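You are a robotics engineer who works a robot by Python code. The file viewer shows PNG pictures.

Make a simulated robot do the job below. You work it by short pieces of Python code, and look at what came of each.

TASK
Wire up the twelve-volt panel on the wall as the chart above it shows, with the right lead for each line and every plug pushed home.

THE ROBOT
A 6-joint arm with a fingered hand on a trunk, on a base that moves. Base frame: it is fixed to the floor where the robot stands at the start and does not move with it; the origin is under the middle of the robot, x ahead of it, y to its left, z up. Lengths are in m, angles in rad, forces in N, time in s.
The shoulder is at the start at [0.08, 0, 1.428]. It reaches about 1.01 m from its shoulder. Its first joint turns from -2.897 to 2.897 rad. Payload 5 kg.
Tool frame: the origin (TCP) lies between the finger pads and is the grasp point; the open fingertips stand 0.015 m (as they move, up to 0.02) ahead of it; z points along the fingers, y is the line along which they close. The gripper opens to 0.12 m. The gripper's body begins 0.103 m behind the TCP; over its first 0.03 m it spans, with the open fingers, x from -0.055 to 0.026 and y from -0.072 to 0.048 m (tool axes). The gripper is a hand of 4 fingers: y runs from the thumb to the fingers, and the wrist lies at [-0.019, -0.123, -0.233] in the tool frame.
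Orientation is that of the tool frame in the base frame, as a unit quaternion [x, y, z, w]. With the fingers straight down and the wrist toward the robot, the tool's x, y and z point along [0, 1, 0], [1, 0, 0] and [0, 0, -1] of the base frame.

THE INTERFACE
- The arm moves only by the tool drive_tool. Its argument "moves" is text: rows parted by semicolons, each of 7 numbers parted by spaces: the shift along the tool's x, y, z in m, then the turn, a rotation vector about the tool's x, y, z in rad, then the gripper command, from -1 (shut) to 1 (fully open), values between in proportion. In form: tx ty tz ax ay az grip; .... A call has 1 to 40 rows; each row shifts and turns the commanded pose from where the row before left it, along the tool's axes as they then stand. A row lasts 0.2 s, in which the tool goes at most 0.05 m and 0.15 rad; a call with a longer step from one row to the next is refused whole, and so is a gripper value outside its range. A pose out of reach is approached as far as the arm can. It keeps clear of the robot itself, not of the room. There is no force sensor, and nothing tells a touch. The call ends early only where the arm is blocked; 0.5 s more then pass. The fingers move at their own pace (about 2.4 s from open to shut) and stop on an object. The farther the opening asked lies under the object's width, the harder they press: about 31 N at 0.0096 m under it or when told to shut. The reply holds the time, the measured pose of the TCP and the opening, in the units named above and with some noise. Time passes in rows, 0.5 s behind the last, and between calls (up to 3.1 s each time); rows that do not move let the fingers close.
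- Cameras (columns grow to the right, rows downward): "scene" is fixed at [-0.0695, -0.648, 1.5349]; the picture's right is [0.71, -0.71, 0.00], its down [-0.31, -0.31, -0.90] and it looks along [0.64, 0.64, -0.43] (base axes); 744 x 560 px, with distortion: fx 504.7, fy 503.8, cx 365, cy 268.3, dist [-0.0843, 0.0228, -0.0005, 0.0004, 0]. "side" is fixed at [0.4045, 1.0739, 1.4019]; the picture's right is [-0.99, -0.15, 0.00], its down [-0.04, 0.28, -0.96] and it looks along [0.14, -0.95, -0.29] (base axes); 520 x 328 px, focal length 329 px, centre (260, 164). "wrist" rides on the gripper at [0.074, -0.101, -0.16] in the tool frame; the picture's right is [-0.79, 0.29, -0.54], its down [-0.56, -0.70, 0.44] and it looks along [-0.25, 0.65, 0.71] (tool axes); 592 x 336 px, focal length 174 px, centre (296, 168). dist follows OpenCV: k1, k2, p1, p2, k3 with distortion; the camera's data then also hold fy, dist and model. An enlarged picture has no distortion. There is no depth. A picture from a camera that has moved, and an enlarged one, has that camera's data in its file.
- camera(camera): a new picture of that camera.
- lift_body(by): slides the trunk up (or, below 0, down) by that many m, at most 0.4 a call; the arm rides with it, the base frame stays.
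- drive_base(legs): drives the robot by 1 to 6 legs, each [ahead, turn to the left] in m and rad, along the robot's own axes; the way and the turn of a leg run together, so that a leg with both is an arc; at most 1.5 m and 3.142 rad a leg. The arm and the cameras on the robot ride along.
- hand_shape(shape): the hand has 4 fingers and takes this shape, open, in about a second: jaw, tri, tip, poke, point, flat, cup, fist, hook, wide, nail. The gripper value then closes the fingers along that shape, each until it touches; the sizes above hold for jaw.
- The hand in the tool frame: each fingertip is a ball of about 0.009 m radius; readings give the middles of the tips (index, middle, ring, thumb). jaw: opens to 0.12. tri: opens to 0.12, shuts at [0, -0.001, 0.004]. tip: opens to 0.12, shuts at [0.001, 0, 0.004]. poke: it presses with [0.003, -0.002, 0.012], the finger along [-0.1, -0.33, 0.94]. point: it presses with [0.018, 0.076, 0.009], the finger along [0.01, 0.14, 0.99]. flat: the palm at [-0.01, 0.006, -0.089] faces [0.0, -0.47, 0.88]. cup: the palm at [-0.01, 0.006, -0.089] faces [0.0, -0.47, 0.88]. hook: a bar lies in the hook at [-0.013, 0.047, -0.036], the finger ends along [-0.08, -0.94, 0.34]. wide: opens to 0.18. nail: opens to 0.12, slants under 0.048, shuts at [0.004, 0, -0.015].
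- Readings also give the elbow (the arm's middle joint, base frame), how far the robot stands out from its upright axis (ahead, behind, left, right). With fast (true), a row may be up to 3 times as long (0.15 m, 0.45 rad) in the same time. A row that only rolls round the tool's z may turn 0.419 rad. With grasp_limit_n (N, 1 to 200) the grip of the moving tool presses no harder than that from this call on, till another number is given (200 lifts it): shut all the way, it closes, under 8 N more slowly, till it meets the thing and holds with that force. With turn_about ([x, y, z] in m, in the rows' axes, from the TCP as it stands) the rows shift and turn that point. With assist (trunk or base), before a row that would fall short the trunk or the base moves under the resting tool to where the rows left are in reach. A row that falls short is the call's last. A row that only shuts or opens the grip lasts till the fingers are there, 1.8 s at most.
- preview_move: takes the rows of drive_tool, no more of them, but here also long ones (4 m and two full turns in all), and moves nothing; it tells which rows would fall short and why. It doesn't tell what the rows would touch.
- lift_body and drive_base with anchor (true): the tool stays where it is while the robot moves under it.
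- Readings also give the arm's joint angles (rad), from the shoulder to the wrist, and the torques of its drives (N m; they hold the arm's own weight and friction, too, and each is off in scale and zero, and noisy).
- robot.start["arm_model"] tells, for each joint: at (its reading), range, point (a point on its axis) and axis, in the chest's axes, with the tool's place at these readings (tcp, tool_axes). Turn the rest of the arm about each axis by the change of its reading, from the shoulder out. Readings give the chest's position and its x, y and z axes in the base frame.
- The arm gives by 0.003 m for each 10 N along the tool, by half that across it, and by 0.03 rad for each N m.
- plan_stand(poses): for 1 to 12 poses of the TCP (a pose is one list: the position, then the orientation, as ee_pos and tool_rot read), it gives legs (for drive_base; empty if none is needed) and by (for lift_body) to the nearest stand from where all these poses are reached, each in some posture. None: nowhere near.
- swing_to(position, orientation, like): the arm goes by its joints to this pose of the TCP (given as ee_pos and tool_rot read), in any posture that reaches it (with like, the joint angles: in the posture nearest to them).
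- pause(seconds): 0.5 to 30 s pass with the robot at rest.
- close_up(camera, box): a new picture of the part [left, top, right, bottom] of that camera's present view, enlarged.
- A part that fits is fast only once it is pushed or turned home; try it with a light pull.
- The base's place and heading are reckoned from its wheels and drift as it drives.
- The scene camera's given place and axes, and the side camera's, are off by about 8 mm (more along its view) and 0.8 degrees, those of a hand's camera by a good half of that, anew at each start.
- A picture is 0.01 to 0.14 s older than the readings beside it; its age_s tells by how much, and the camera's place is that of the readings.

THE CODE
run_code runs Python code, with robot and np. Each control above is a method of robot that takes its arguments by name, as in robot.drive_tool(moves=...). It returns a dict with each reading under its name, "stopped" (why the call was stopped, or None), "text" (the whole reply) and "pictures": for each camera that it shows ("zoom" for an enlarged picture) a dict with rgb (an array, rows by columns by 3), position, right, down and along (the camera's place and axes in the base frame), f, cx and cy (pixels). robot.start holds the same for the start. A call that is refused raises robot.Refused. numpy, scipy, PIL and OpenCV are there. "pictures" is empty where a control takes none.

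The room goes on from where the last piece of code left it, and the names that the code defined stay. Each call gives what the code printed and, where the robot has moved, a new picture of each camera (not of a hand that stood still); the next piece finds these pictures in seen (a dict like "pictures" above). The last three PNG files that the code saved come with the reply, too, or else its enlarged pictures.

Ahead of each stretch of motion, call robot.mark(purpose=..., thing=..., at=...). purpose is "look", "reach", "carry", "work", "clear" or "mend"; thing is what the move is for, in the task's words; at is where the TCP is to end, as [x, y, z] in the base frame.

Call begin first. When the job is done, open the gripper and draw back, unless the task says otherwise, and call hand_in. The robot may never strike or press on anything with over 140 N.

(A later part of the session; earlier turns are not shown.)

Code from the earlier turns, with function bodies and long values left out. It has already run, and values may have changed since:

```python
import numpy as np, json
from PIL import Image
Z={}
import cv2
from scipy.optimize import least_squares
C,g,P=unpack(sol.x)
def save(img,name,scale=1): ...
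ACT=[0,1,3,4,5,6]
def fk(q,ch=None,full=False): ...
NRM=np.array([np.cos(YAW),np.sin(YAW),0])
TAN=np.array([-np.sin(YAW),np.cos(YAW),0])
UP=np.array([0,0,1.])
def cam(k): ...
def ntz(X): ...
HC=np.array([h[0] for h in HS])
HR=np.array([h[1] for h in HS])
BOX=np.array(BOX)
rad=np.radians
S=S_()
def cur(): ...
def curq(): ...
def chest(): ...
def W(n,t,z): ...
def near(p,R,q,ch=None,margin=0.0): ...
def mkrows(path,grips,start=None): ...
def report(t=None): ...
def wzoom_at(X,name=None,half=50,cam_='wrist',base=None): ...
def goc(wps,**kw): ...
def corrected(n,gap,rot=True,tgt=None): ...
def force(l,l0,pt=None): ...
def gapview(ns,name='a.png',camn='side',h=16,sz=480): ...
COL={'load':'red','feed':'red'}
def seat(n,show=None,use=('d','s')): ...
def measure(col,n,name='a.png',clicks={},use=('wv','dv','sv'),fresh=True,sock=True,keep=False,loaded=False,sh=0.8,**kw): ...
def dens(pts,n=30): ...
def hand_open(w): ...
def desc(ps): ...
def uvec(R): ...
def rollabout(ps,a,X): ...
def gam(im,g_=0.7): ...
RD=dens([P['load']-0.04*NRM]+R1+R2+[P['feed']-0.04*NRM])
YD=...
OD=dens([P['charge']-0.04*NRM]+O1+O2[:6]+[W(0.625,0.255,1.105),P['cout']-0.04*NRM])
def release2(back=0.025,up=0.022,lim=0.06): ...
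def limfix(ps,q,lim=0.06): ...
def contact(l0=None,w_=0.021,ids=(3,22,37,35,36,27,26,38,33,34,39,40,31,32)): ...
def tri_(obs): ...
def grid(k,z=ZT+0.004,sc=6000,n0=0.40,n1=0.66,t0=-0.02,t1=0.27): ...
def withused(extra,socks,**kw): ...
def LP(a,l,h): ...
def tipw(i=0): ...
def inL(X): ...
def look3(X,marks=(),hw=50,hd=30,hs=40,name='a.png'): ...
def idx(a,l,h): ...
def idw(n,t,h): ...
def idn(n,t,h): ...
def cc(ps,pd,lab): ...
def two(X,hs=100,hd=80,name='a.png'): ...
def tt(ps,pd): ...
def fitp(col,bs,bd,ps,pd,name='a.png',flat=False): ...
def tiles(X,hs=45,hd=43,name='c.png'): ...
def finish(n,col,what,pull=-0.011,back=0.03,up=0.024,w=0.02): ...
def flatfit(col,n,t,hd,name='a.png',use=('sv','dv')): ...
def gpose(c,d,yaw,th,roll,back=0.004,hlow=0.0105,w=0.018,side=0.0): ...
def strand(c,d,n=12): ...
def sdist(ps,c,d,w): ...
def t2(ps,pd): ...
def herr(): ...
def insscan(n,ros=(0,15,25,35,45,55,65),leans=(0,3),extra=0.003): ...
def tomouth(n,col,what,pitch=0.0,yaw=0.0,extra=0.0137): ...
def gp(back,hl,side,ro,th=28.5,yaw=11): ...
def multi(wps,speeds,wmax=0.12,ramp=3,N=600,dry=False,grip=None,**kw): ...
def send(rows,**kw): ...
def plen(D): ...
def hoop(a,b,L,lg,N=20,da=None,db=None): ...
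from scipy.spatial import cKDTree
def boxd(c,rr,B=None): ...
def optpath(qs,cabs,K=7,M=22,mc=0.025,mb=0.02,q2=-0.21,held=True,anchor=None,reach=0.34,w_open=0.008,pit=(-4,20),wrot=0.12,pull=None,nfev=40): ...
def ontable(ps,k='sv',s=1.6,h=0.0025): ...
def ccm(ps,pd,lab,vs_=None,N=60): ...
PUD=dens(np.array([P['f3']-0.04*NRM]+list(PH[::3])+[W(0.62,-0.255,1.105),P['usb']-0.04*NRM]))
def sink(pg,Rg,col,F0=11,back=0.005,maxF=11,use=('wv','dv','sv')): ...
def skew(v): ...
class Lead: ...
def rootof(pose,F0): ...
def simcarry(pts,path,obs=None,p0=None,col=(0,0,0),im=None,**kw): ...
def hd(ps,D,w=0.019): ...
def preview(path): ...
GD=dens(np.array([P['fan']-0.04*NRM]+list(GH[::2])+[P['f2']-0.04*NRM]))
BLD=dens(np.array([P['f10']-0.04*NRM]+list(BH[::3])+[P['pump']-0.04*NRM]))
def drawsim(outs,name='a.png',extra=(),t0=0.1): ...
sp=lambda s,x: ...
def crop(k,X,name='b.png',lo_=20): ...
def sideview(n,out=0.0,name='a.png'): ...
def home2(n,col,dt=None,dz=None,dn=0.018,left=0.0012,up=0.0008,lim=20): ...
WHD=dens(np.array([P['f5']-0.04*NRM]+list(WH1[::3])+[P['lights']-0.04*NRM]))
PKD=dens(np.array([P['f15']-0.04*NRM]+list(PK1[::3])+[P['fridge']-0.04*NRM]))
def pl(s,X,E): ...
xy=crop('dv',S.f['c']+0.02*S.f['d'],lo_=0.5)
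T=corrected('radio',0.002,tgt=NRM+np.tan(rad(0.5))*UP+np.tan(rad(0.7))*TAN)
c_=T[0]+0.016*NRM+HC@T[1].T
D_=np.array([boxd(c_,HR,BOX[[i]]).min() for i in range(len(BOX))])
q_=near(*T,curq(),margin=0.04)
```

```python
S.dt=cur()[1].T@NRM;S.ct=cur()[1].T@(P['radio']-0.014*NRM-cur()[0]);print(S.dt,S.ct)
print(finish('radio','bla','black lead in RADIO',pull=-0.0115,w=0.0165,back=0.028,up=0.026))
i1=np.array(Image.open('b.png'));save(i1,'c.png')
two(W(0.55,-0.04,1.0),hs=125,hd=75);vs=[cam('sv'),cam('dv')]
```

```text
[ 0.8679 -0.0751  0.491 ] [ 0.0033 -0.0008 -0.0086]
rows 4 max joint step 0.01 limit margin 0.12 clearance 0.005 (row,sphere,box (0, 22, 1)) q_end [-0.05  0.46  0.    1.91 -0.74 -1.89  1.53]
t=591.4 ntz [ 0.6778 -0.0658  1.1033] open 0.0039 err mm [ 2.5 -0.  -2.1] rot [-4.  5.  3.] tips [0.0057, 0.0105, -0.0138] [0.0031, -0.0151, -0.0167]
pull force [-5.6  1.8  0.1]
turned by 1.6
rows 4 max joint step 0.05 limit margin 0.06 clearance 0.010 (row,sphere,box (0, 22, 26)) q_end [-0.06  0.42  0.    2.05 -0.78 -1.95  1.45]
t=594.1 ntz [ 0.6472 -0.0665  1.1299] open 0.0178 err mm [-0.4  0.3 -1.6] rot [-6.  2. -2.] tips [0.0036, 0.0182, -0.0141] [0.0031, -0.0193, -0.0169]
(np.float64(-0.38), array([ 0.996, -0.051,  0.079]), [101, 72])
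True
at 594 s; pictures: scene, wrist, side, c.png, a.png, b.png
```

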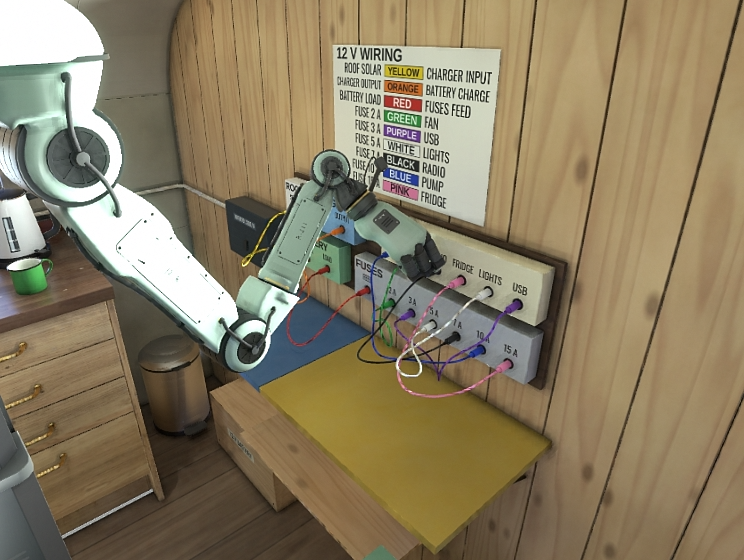

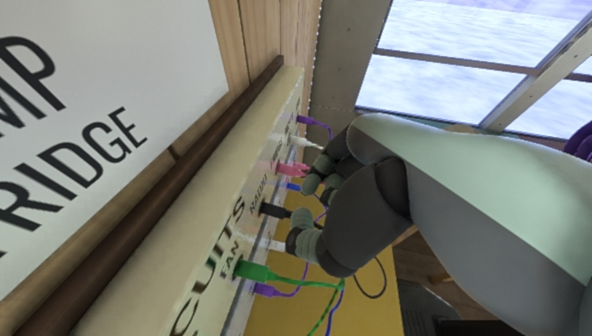

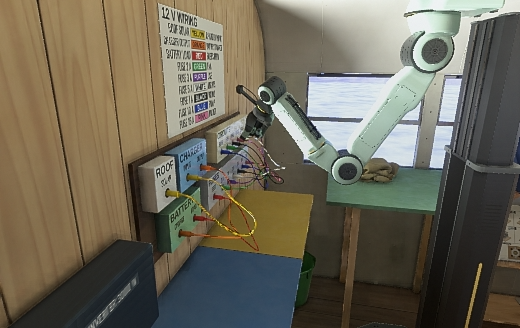

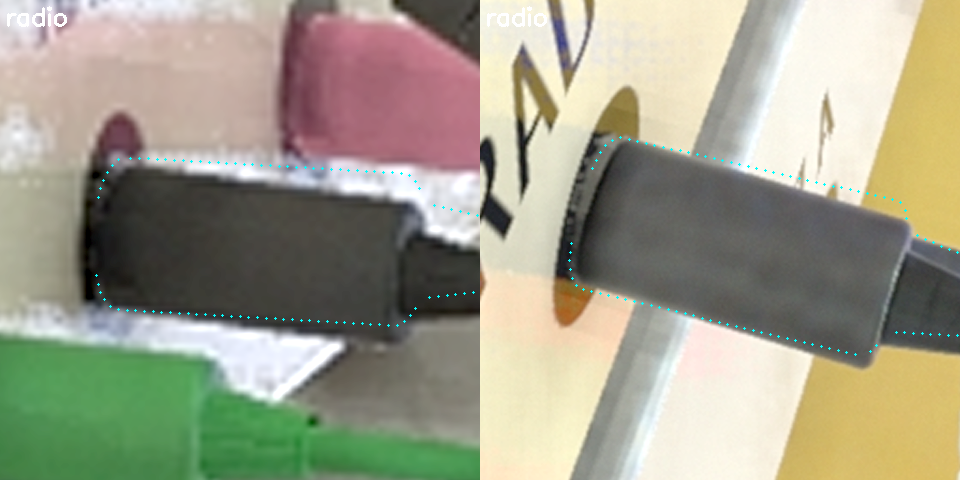

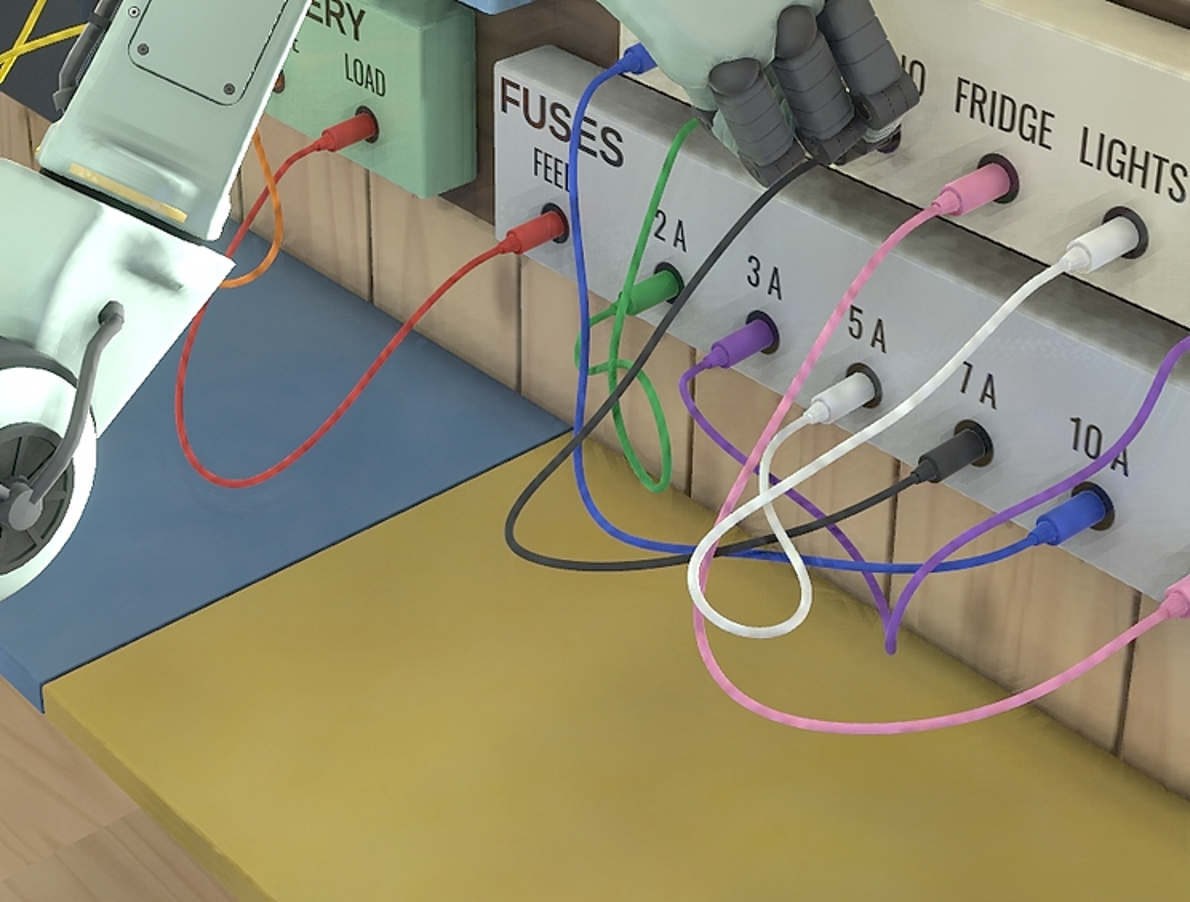

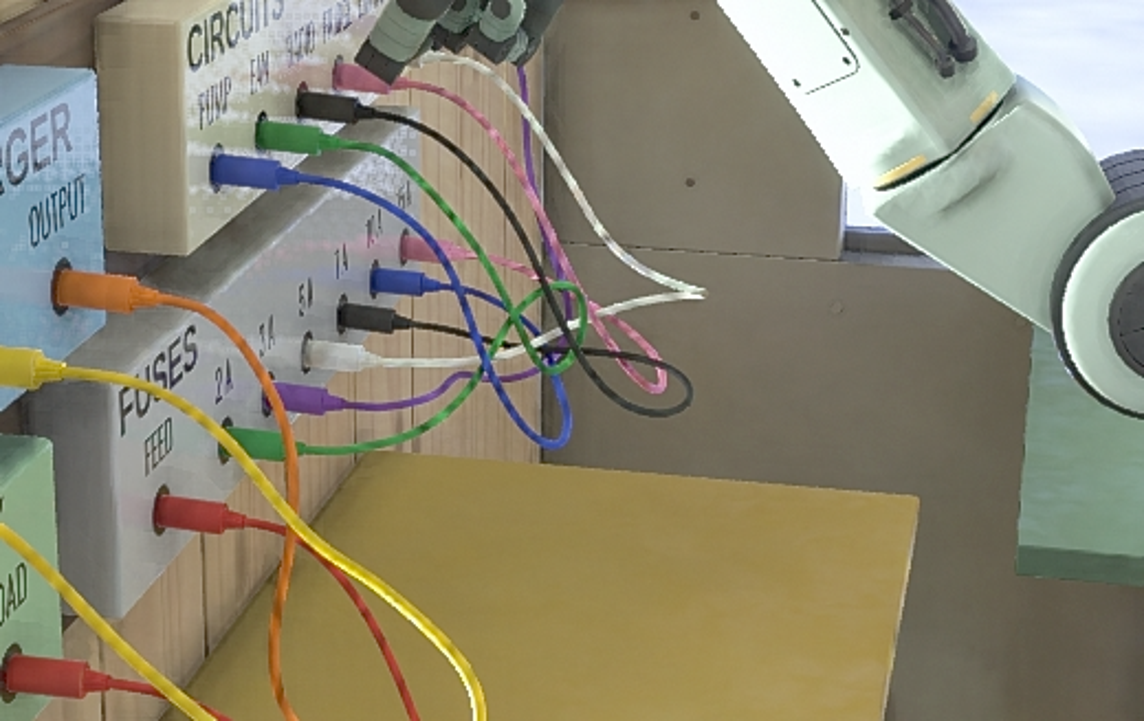

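```python
BK1=ccm([(918,477),(850,513),(770,541),(690,560),(610,567),(545,560),(513,540),(520,503),(570,447),(630,375),(690,290),(745,220),(800,170)],[(412,325),(470,334),(540,348),(600,352),(655,362),(683,378),(688,400),(665,413),(625,402),(590,365),(555,295),(520,230),(470,160),(420,125)],'bla')
BKD=dens(np.array([P['f7']-0.04*NRM]+list(BK1[::3])+[P['radio']-0.04*NRM]))
CAB=[GD,PUD,BLD,PKD,BKD,WHD,RD,OD,YD];tr_=cKDTree(np.vstack(CAB));Ho,ro_=hand_open(0.12);q0_=curq();ch_=chest()
def ev(x):
    q=q0_.copy();q[ACT]=x;p,R,pts,_=fk(q,ch_,True);c=np.vstack([p+Ho@R.T,[pts[2]+(pts[4]-pts[2])*s for s in (0.25,.5,.75,1)]]);rr=np.r_[ro_,.07,.06,.055,.055]
    return (tr_.query(c)[0]-rr).min(),boxd(c,rr).min(),p,R
best=None
for x0 in ([0.3,0.2,2.4,-0.3,-1.8,1.2],[0.7,0.3,2.4,0,-1.8,0.9],[0,0.5,2.45,-0.8,-1.5,1.4]):
    r_=least_squares(lambda x:np.r_[(x-q0_[ACT])*[1,1,1,0.6,0.6,0.5],max(0.15-ev(x)[0],0)*60,max(0.15-ev(x)[1],0)*60],x0,bounds=([-1,-0.15,1,-2,-1.9,-2],[1,1.5,2.45,2,0,2.5]))
    e_=ev(r_.x);print(r_.x.round(2),round(r_.cost,3),round(e_[0],3),round(e_[1],3),desc(e_[2:]),ntz(e_[2]).round(3))
    if best is None or r_.cost<best.cost: best=r_
```

```text
bla len 0.412 maxerr 0.0084 [[655, -129, 982], [616, -126, 980], [575, -116, 979], [534, -104, 983], [506, -82, 983], [505, -36, 978], [535, -31, 995], [555, -42, 1021], [575, -52, 1052], [594, -58, 1079], [623, -63, 1102]]
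[ 0.27  0.47  2.38 -0.83 -1.85  1.41] 0.116 0.185 0.15 [ 0.562 -0.256  1.299] head -21 pitch 26 roll -3 [ 0.567 -0.259  1.292]
[ 0.38  0.49  2.4  -0.56 -1.8   1.16] 0.188 0.186 0.149 [ 0.583 -0.259  1.308] head -2 pitch 21 roll -9 [ 0.587 -0.261  1.3  ]
[ 0.12  0.42  2.39 -1.02 -1.6   1.09] 0.124 0.188 0.15 [ 0.575 -0.215  1.332] head -3 pitch 18 roll -28 [ 0.579 -0.22   1.325]
at 594 s; pictures: none, as the robot has not moved
```

```python
xe=best.x;wps=[(S.cmd[0]+W(-0.018,-0.004,0.016),S.cmd[1])]
for s in (0.4,0.7,1.0):
    x=q0_[ACT]+(xe-q0_[ACT])*s;wps.append(tuple(ev(x)[2:]))
path=multi(wps,lambda s,x:0.03,dry=True);n_=len(path)
gr=[float(np.interp(i,[0,2,n_-1],[S.grip,S.grip,1.0])) for i in range(n_)]
q=curq()
for ps,g_ in zip(path,gr):
    q=near(*ps,q);H,r=hand_open(max(0.017,(g_+1)*0.06));c_=ps[0]+H@ps[1].T;print(q[ACT].round(2),desc(ps),round(g_,2),(tr_.query(c_)[0]-r).min().round(3),boxd(c_,r).min().round(3))
t_=preview(path);assert 'every row is in reach' in t_
robot.mark(purpose='clear',thing='panel wired: open the hand and draw back',at=wps[-1][0].round(3).tolist())
send(mkrows(path,gr,S.cmd)+['0 0 0 0 0 0 1']);report(wps[-1])
```

```text
rows 12 max joint step 0.05 limit margin 0.01 clearance 0.040 (row,sphere,box (0, 22, 27)) q_end [ 0.27  0.47  0.    2.38 -0.83 -1.85  1.41]
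[-0.06  0.42  2.08 -0.79 -1.97  1.43] [ 0.638 -0.067  1.146] head -3 pitch 1 roll 1 -0.72 0.035 0.032
[-0.06  0.42  2.12 -0.81 -1.99  1.4 ] [ 0.628 -0.071  1.159] head -4 pitch 2 roll 1 -0.72 0.049 0.047
[-0.02  0.43  2.15 -0.82 -1.97  1.42] [ 0.628 -0.093  1.175] head -6 pitch 5 roll 0 -0.72 0.064 0.059
[ 0.02  0.43  2.16 -0.81 -1.94  1.42] [ 0.628 -0.118  1.188] head -8 pitch 8 roll 0 -0.53 0.076 0.057
[ 0.06  0.44  2.18 -0.8  -1.91  1.43] [ 0.629 -0.142  1.201] head -10 pitch 10 roll -0 -0.34 0.088 0.058
[ 0.1   0.45  2.2  -0.81 -1.89  1.43] [ 0.625 -0.164  1.218] head -12 pitch 13 roll -1 -0.15 0.103 0.065
[ 0.14  0.45  2.24 -0.81 -1.89  1.43] [ 0.615 -0.183  1.234] head -13 pitch 16 roll -1 0.04 0.122 0.08
[ 0.17  0.46  2.28 -0.82 -1.88  1.42] [ 0.603 -0.202  1.251] head -15 pitch 18 roll -1 0.23 0.141 0.098
[ 0.2   0.46  2.31 -0.82 -1.87  1.42] [ 0.591 -0.221  1.267] head -17 pitch 21 roll -2 0.43 0.159 0.115
[ 0.24  0.47  2.35 -0.83 -1.86  1.41] [ 0.577 -0.239  1.284] head -19 pitch 23 roll -2 0.62 0.176 0.133
[ 0.26  0.47  2.37 -0.83 -1.85  1.41] [ 0.568 -0.25   1.294] head -20 pitch 25 roll -2 0.81 0.187 0.144
[ 0.27  0.47  2.38 -0.83 -1.85  1.41] [ 0.562 -0.256  1.299] head -21 pitch 26 roll -3 1.0 0.193 0.15
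every row is in reach
fingertips at the last pose, as now bent (base frame): [[0.533, -0.307, 1.303], [0.504, -0.268, 1.314], [0.487, -0.255, 1.301], [0.547, -0.272, 1.302]]
t=597.2 ntz [ 0.5677 -0.2574  1.291 ] open 0.0889 err mm [ 0.7  1.4 -0.9] rot [-3.  5.  0.] tips [0.0002, 0.0514, 0.0049] [0.0018, -0.0519, 0.0045]
at 597 s; pictures: scene, wrist, side
```

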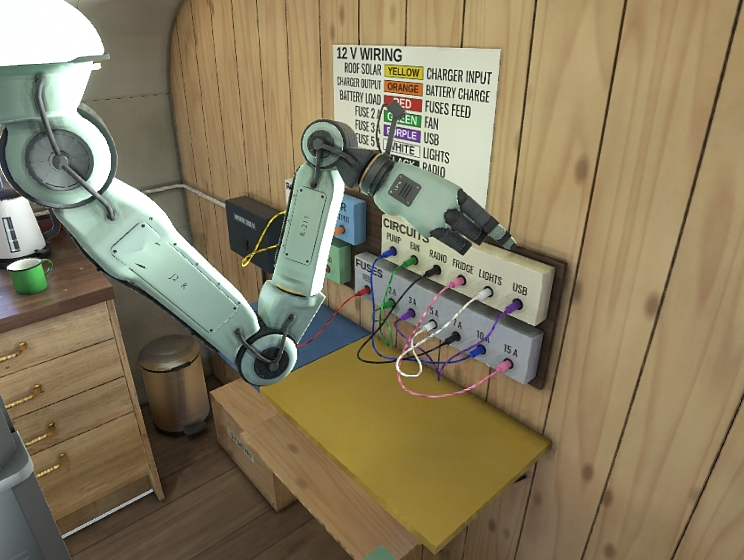

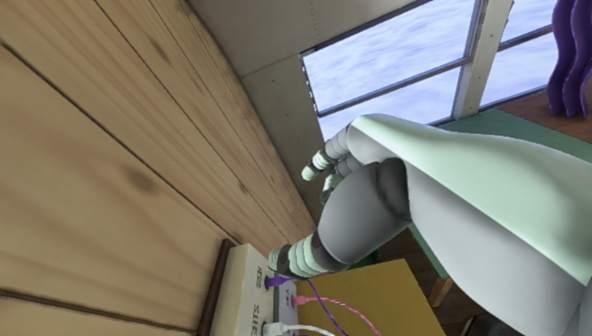

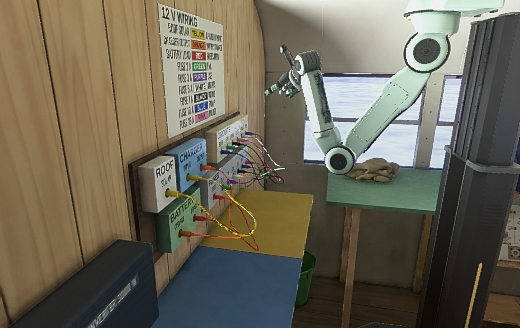

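```python
allS=['solar','cin','cout','charge','load','feed','f2','f3','f5','f7','f10','f15','pump','fan','radio','fridge','lights','usb']
for n in allS:
    try: print(n,COL[n],seat(n,use=('d',) if n in allS[:5] else ('d','s')))
    except Exception as e: print(n,'err',e)
rows_=[]
for i in range(0,18,6):
    gapview(allS[i:i+6],name='b.png',h=22,sz=260);rows_.append(np.array(Image.open('b.png')))
save(np.vstack(rows_),'a.png')
rows_=[]
for i in range(6,18,6):
    gapview(allS[i:i+6],name='b.png',h=22,sz=260,camn='scene');rows_.append(np.array(Image.open('b.png')))
save(np.vstack(rows_),'b.png')
z1=robot.close_up(camera='scene',box=[330,190,590,410])['pictures']['zoom']['rgb'];z2=robot.close_up(camera='side',box=[125,0,315,260])['pictures']['zoom']['rgb']
print(z1.shape,z2.shape)
h_=760;save(np.hstack([cv2.resize(gam(z),(int(z.shape[1]*h_/z.shape[0]),h_),interpolation=cv2.INTER_CUBIC) for z in (z1,z2)]),'c.png')
```

```text
solar yel (np.float64(0.3), array([ 0.999, -0.029,  0.03 ]), [98])
cin yel (np.float64(-0.07), array([ 1.   , -0.009,  0.015]), [99])
cout ora (np.float64(-0.49), array([ 0.999, -0.006,  0.048]), [100])
charge ora (np.float64(0.97), array([ 0.999, -0.022, -0.028]), [100])
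load red (np.float64(0.92), array([ 1.   , -0.012, -0.006]), [101])
feed red (np.float64(-1.12), array([0.999, 0.001, 0.051]), [102, 92])
f2 gre (np.float64(-0.29), array([ 1.   , -0.013,  0.027]), [64, 80])
f3 pur (np.float64(-0.39), array([0.999, 0.001, 0.049]), [84, 90])
f5 whi (np.float64(0.3), array([0.999, 0.007, 0.045]), [99, 88])
f7 bla (np.float64(-0.16), array([ 0.998, -0.035,  0.056]), [101, 90])
f10 blu (np.float64(-0.54), array([ 0.998, -0.053,  0.022]), [101, 87])
f15 pin (np.float64(0.01), array([ 0.999, -0.038,  0.031]), [83, 86])
pump blu (np.float64(-0.1), array([0.998, 0.026, 0.057]), [99, 87])
fan gre (np.float64(-0.54), array([0.998, 0.002, 0.07 ]), [100, 85])
radio bla (np.float64(-0.08), array([ 0.997, -0.037,  0.067]), [99, 86])
fridge pin (np.float64(-0.24), array([ 0.998, -0.04 ,  0.048]), [101, 86])
lights whi (np.float64(0.34), array([ 0.999, -0.015,  0.029]), [91, 81])
usb pur (np.float64(-0.2), array([ 0.998, -0.009,  0.066]), [102, 80])
(564, 744, 3) (328, 520, 3)
at 598 s; pictures: a.png, b.png
```

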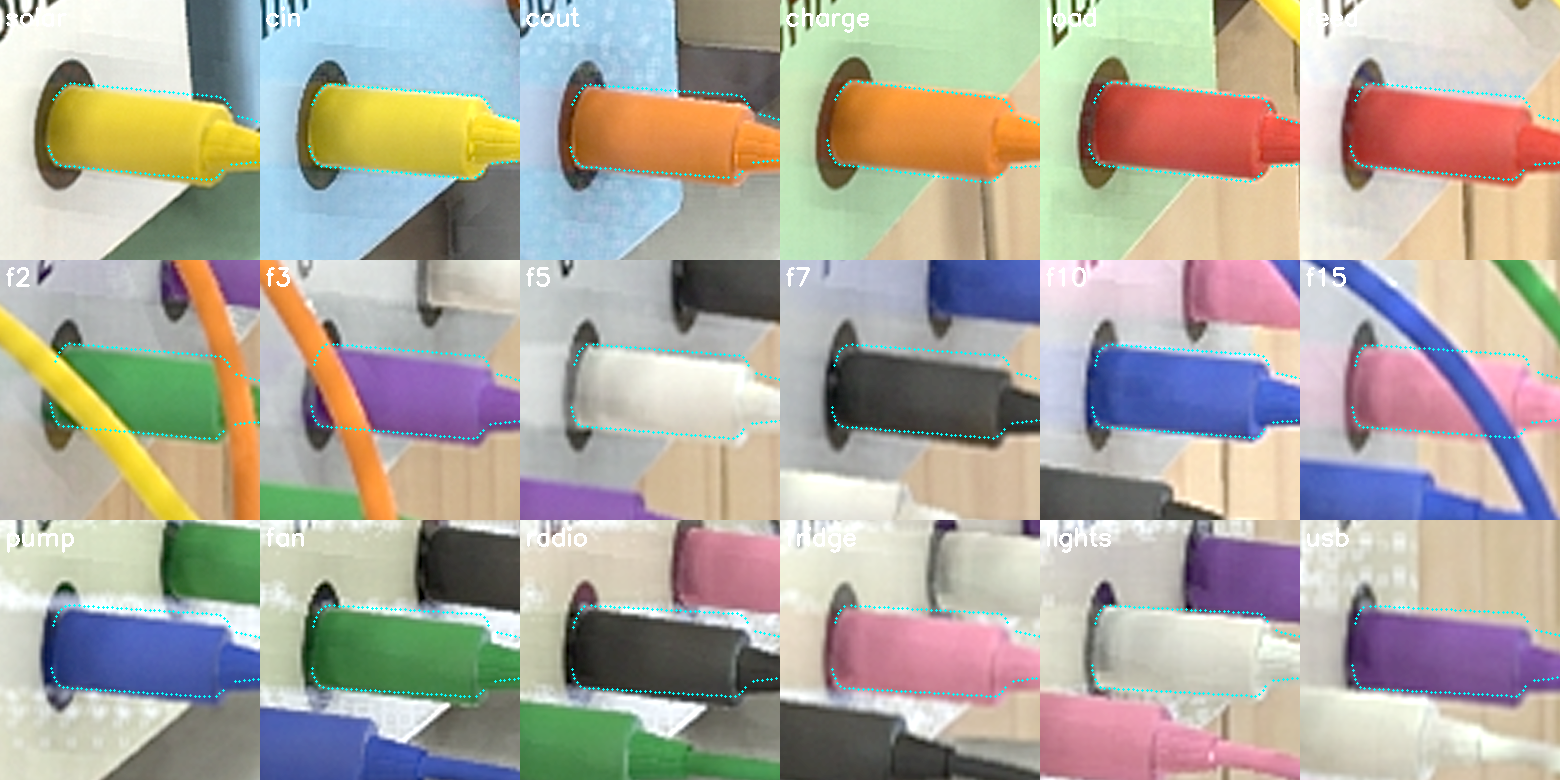

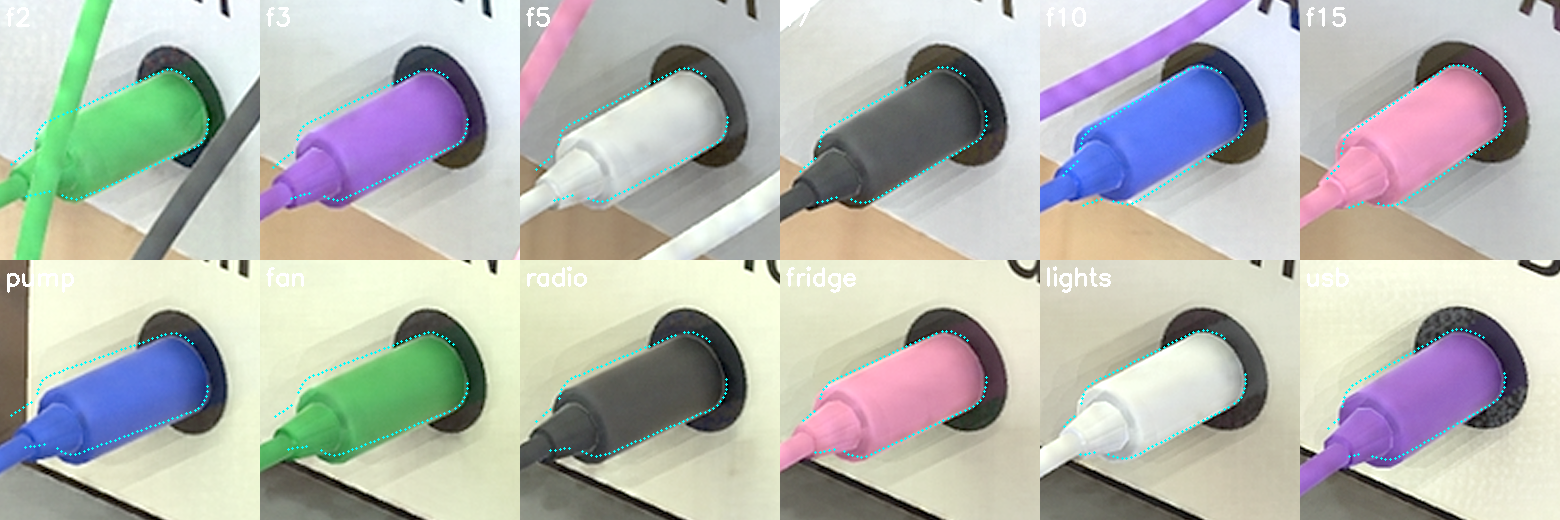

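```python
from PIL import Image
r = robot.camera(camera="scene")
p = r["pictures"]["scene"]
Image.fromarray(np.asarray(p["rgb"]).astype(np.uint8)).save("final_scene.png")
r2 = robot.camera(camera="side")
p2 = r2["pictures"]["side"]
Image.fromarray(np.asarray(p2["rgb"]).astype(np.uint8)).resize((1040,656)).save("final_side.png")
print(r2["text"][:900])
```

```text
taken
at 598 s; pictures: final_scene.png, final_side.png
```

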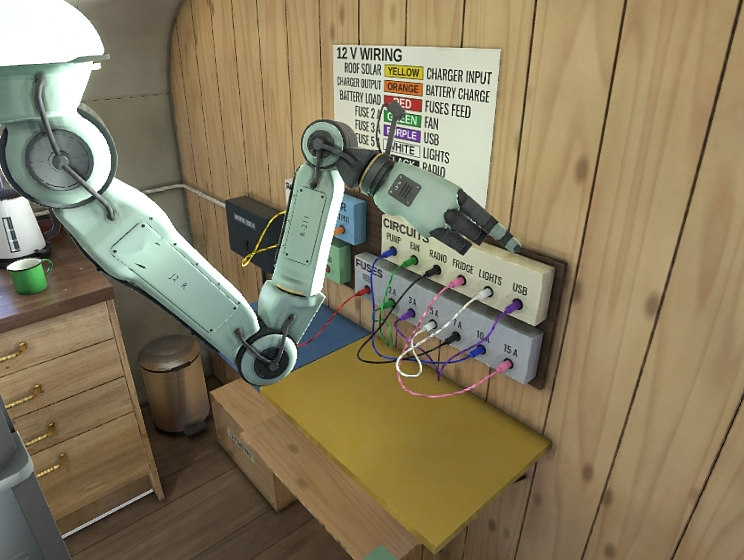

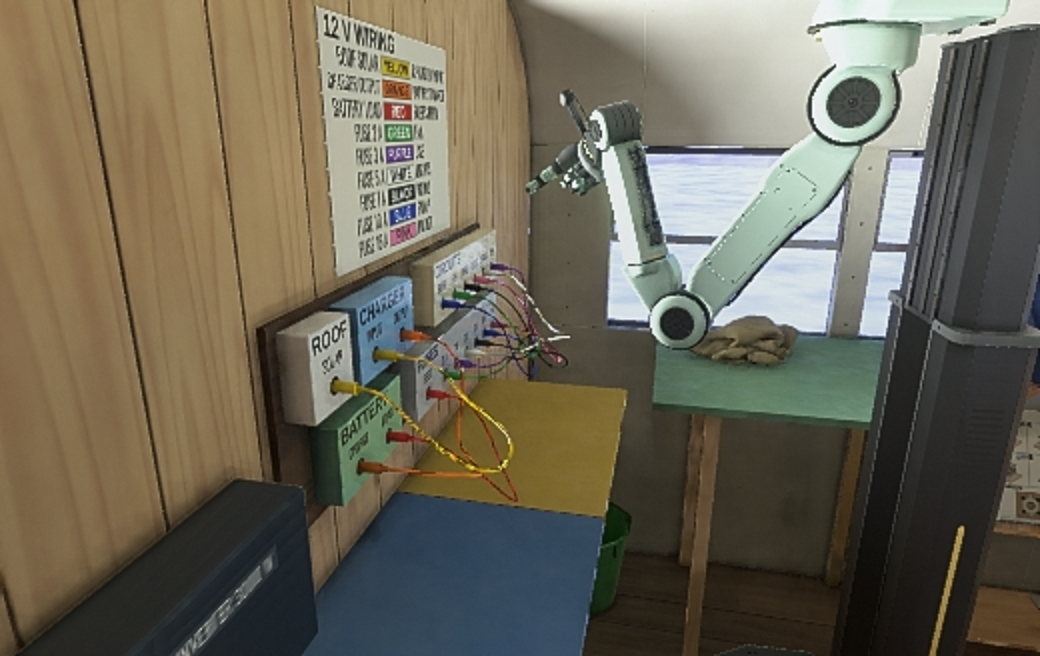

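Request:
hand_in()

```text
Handed in.
```

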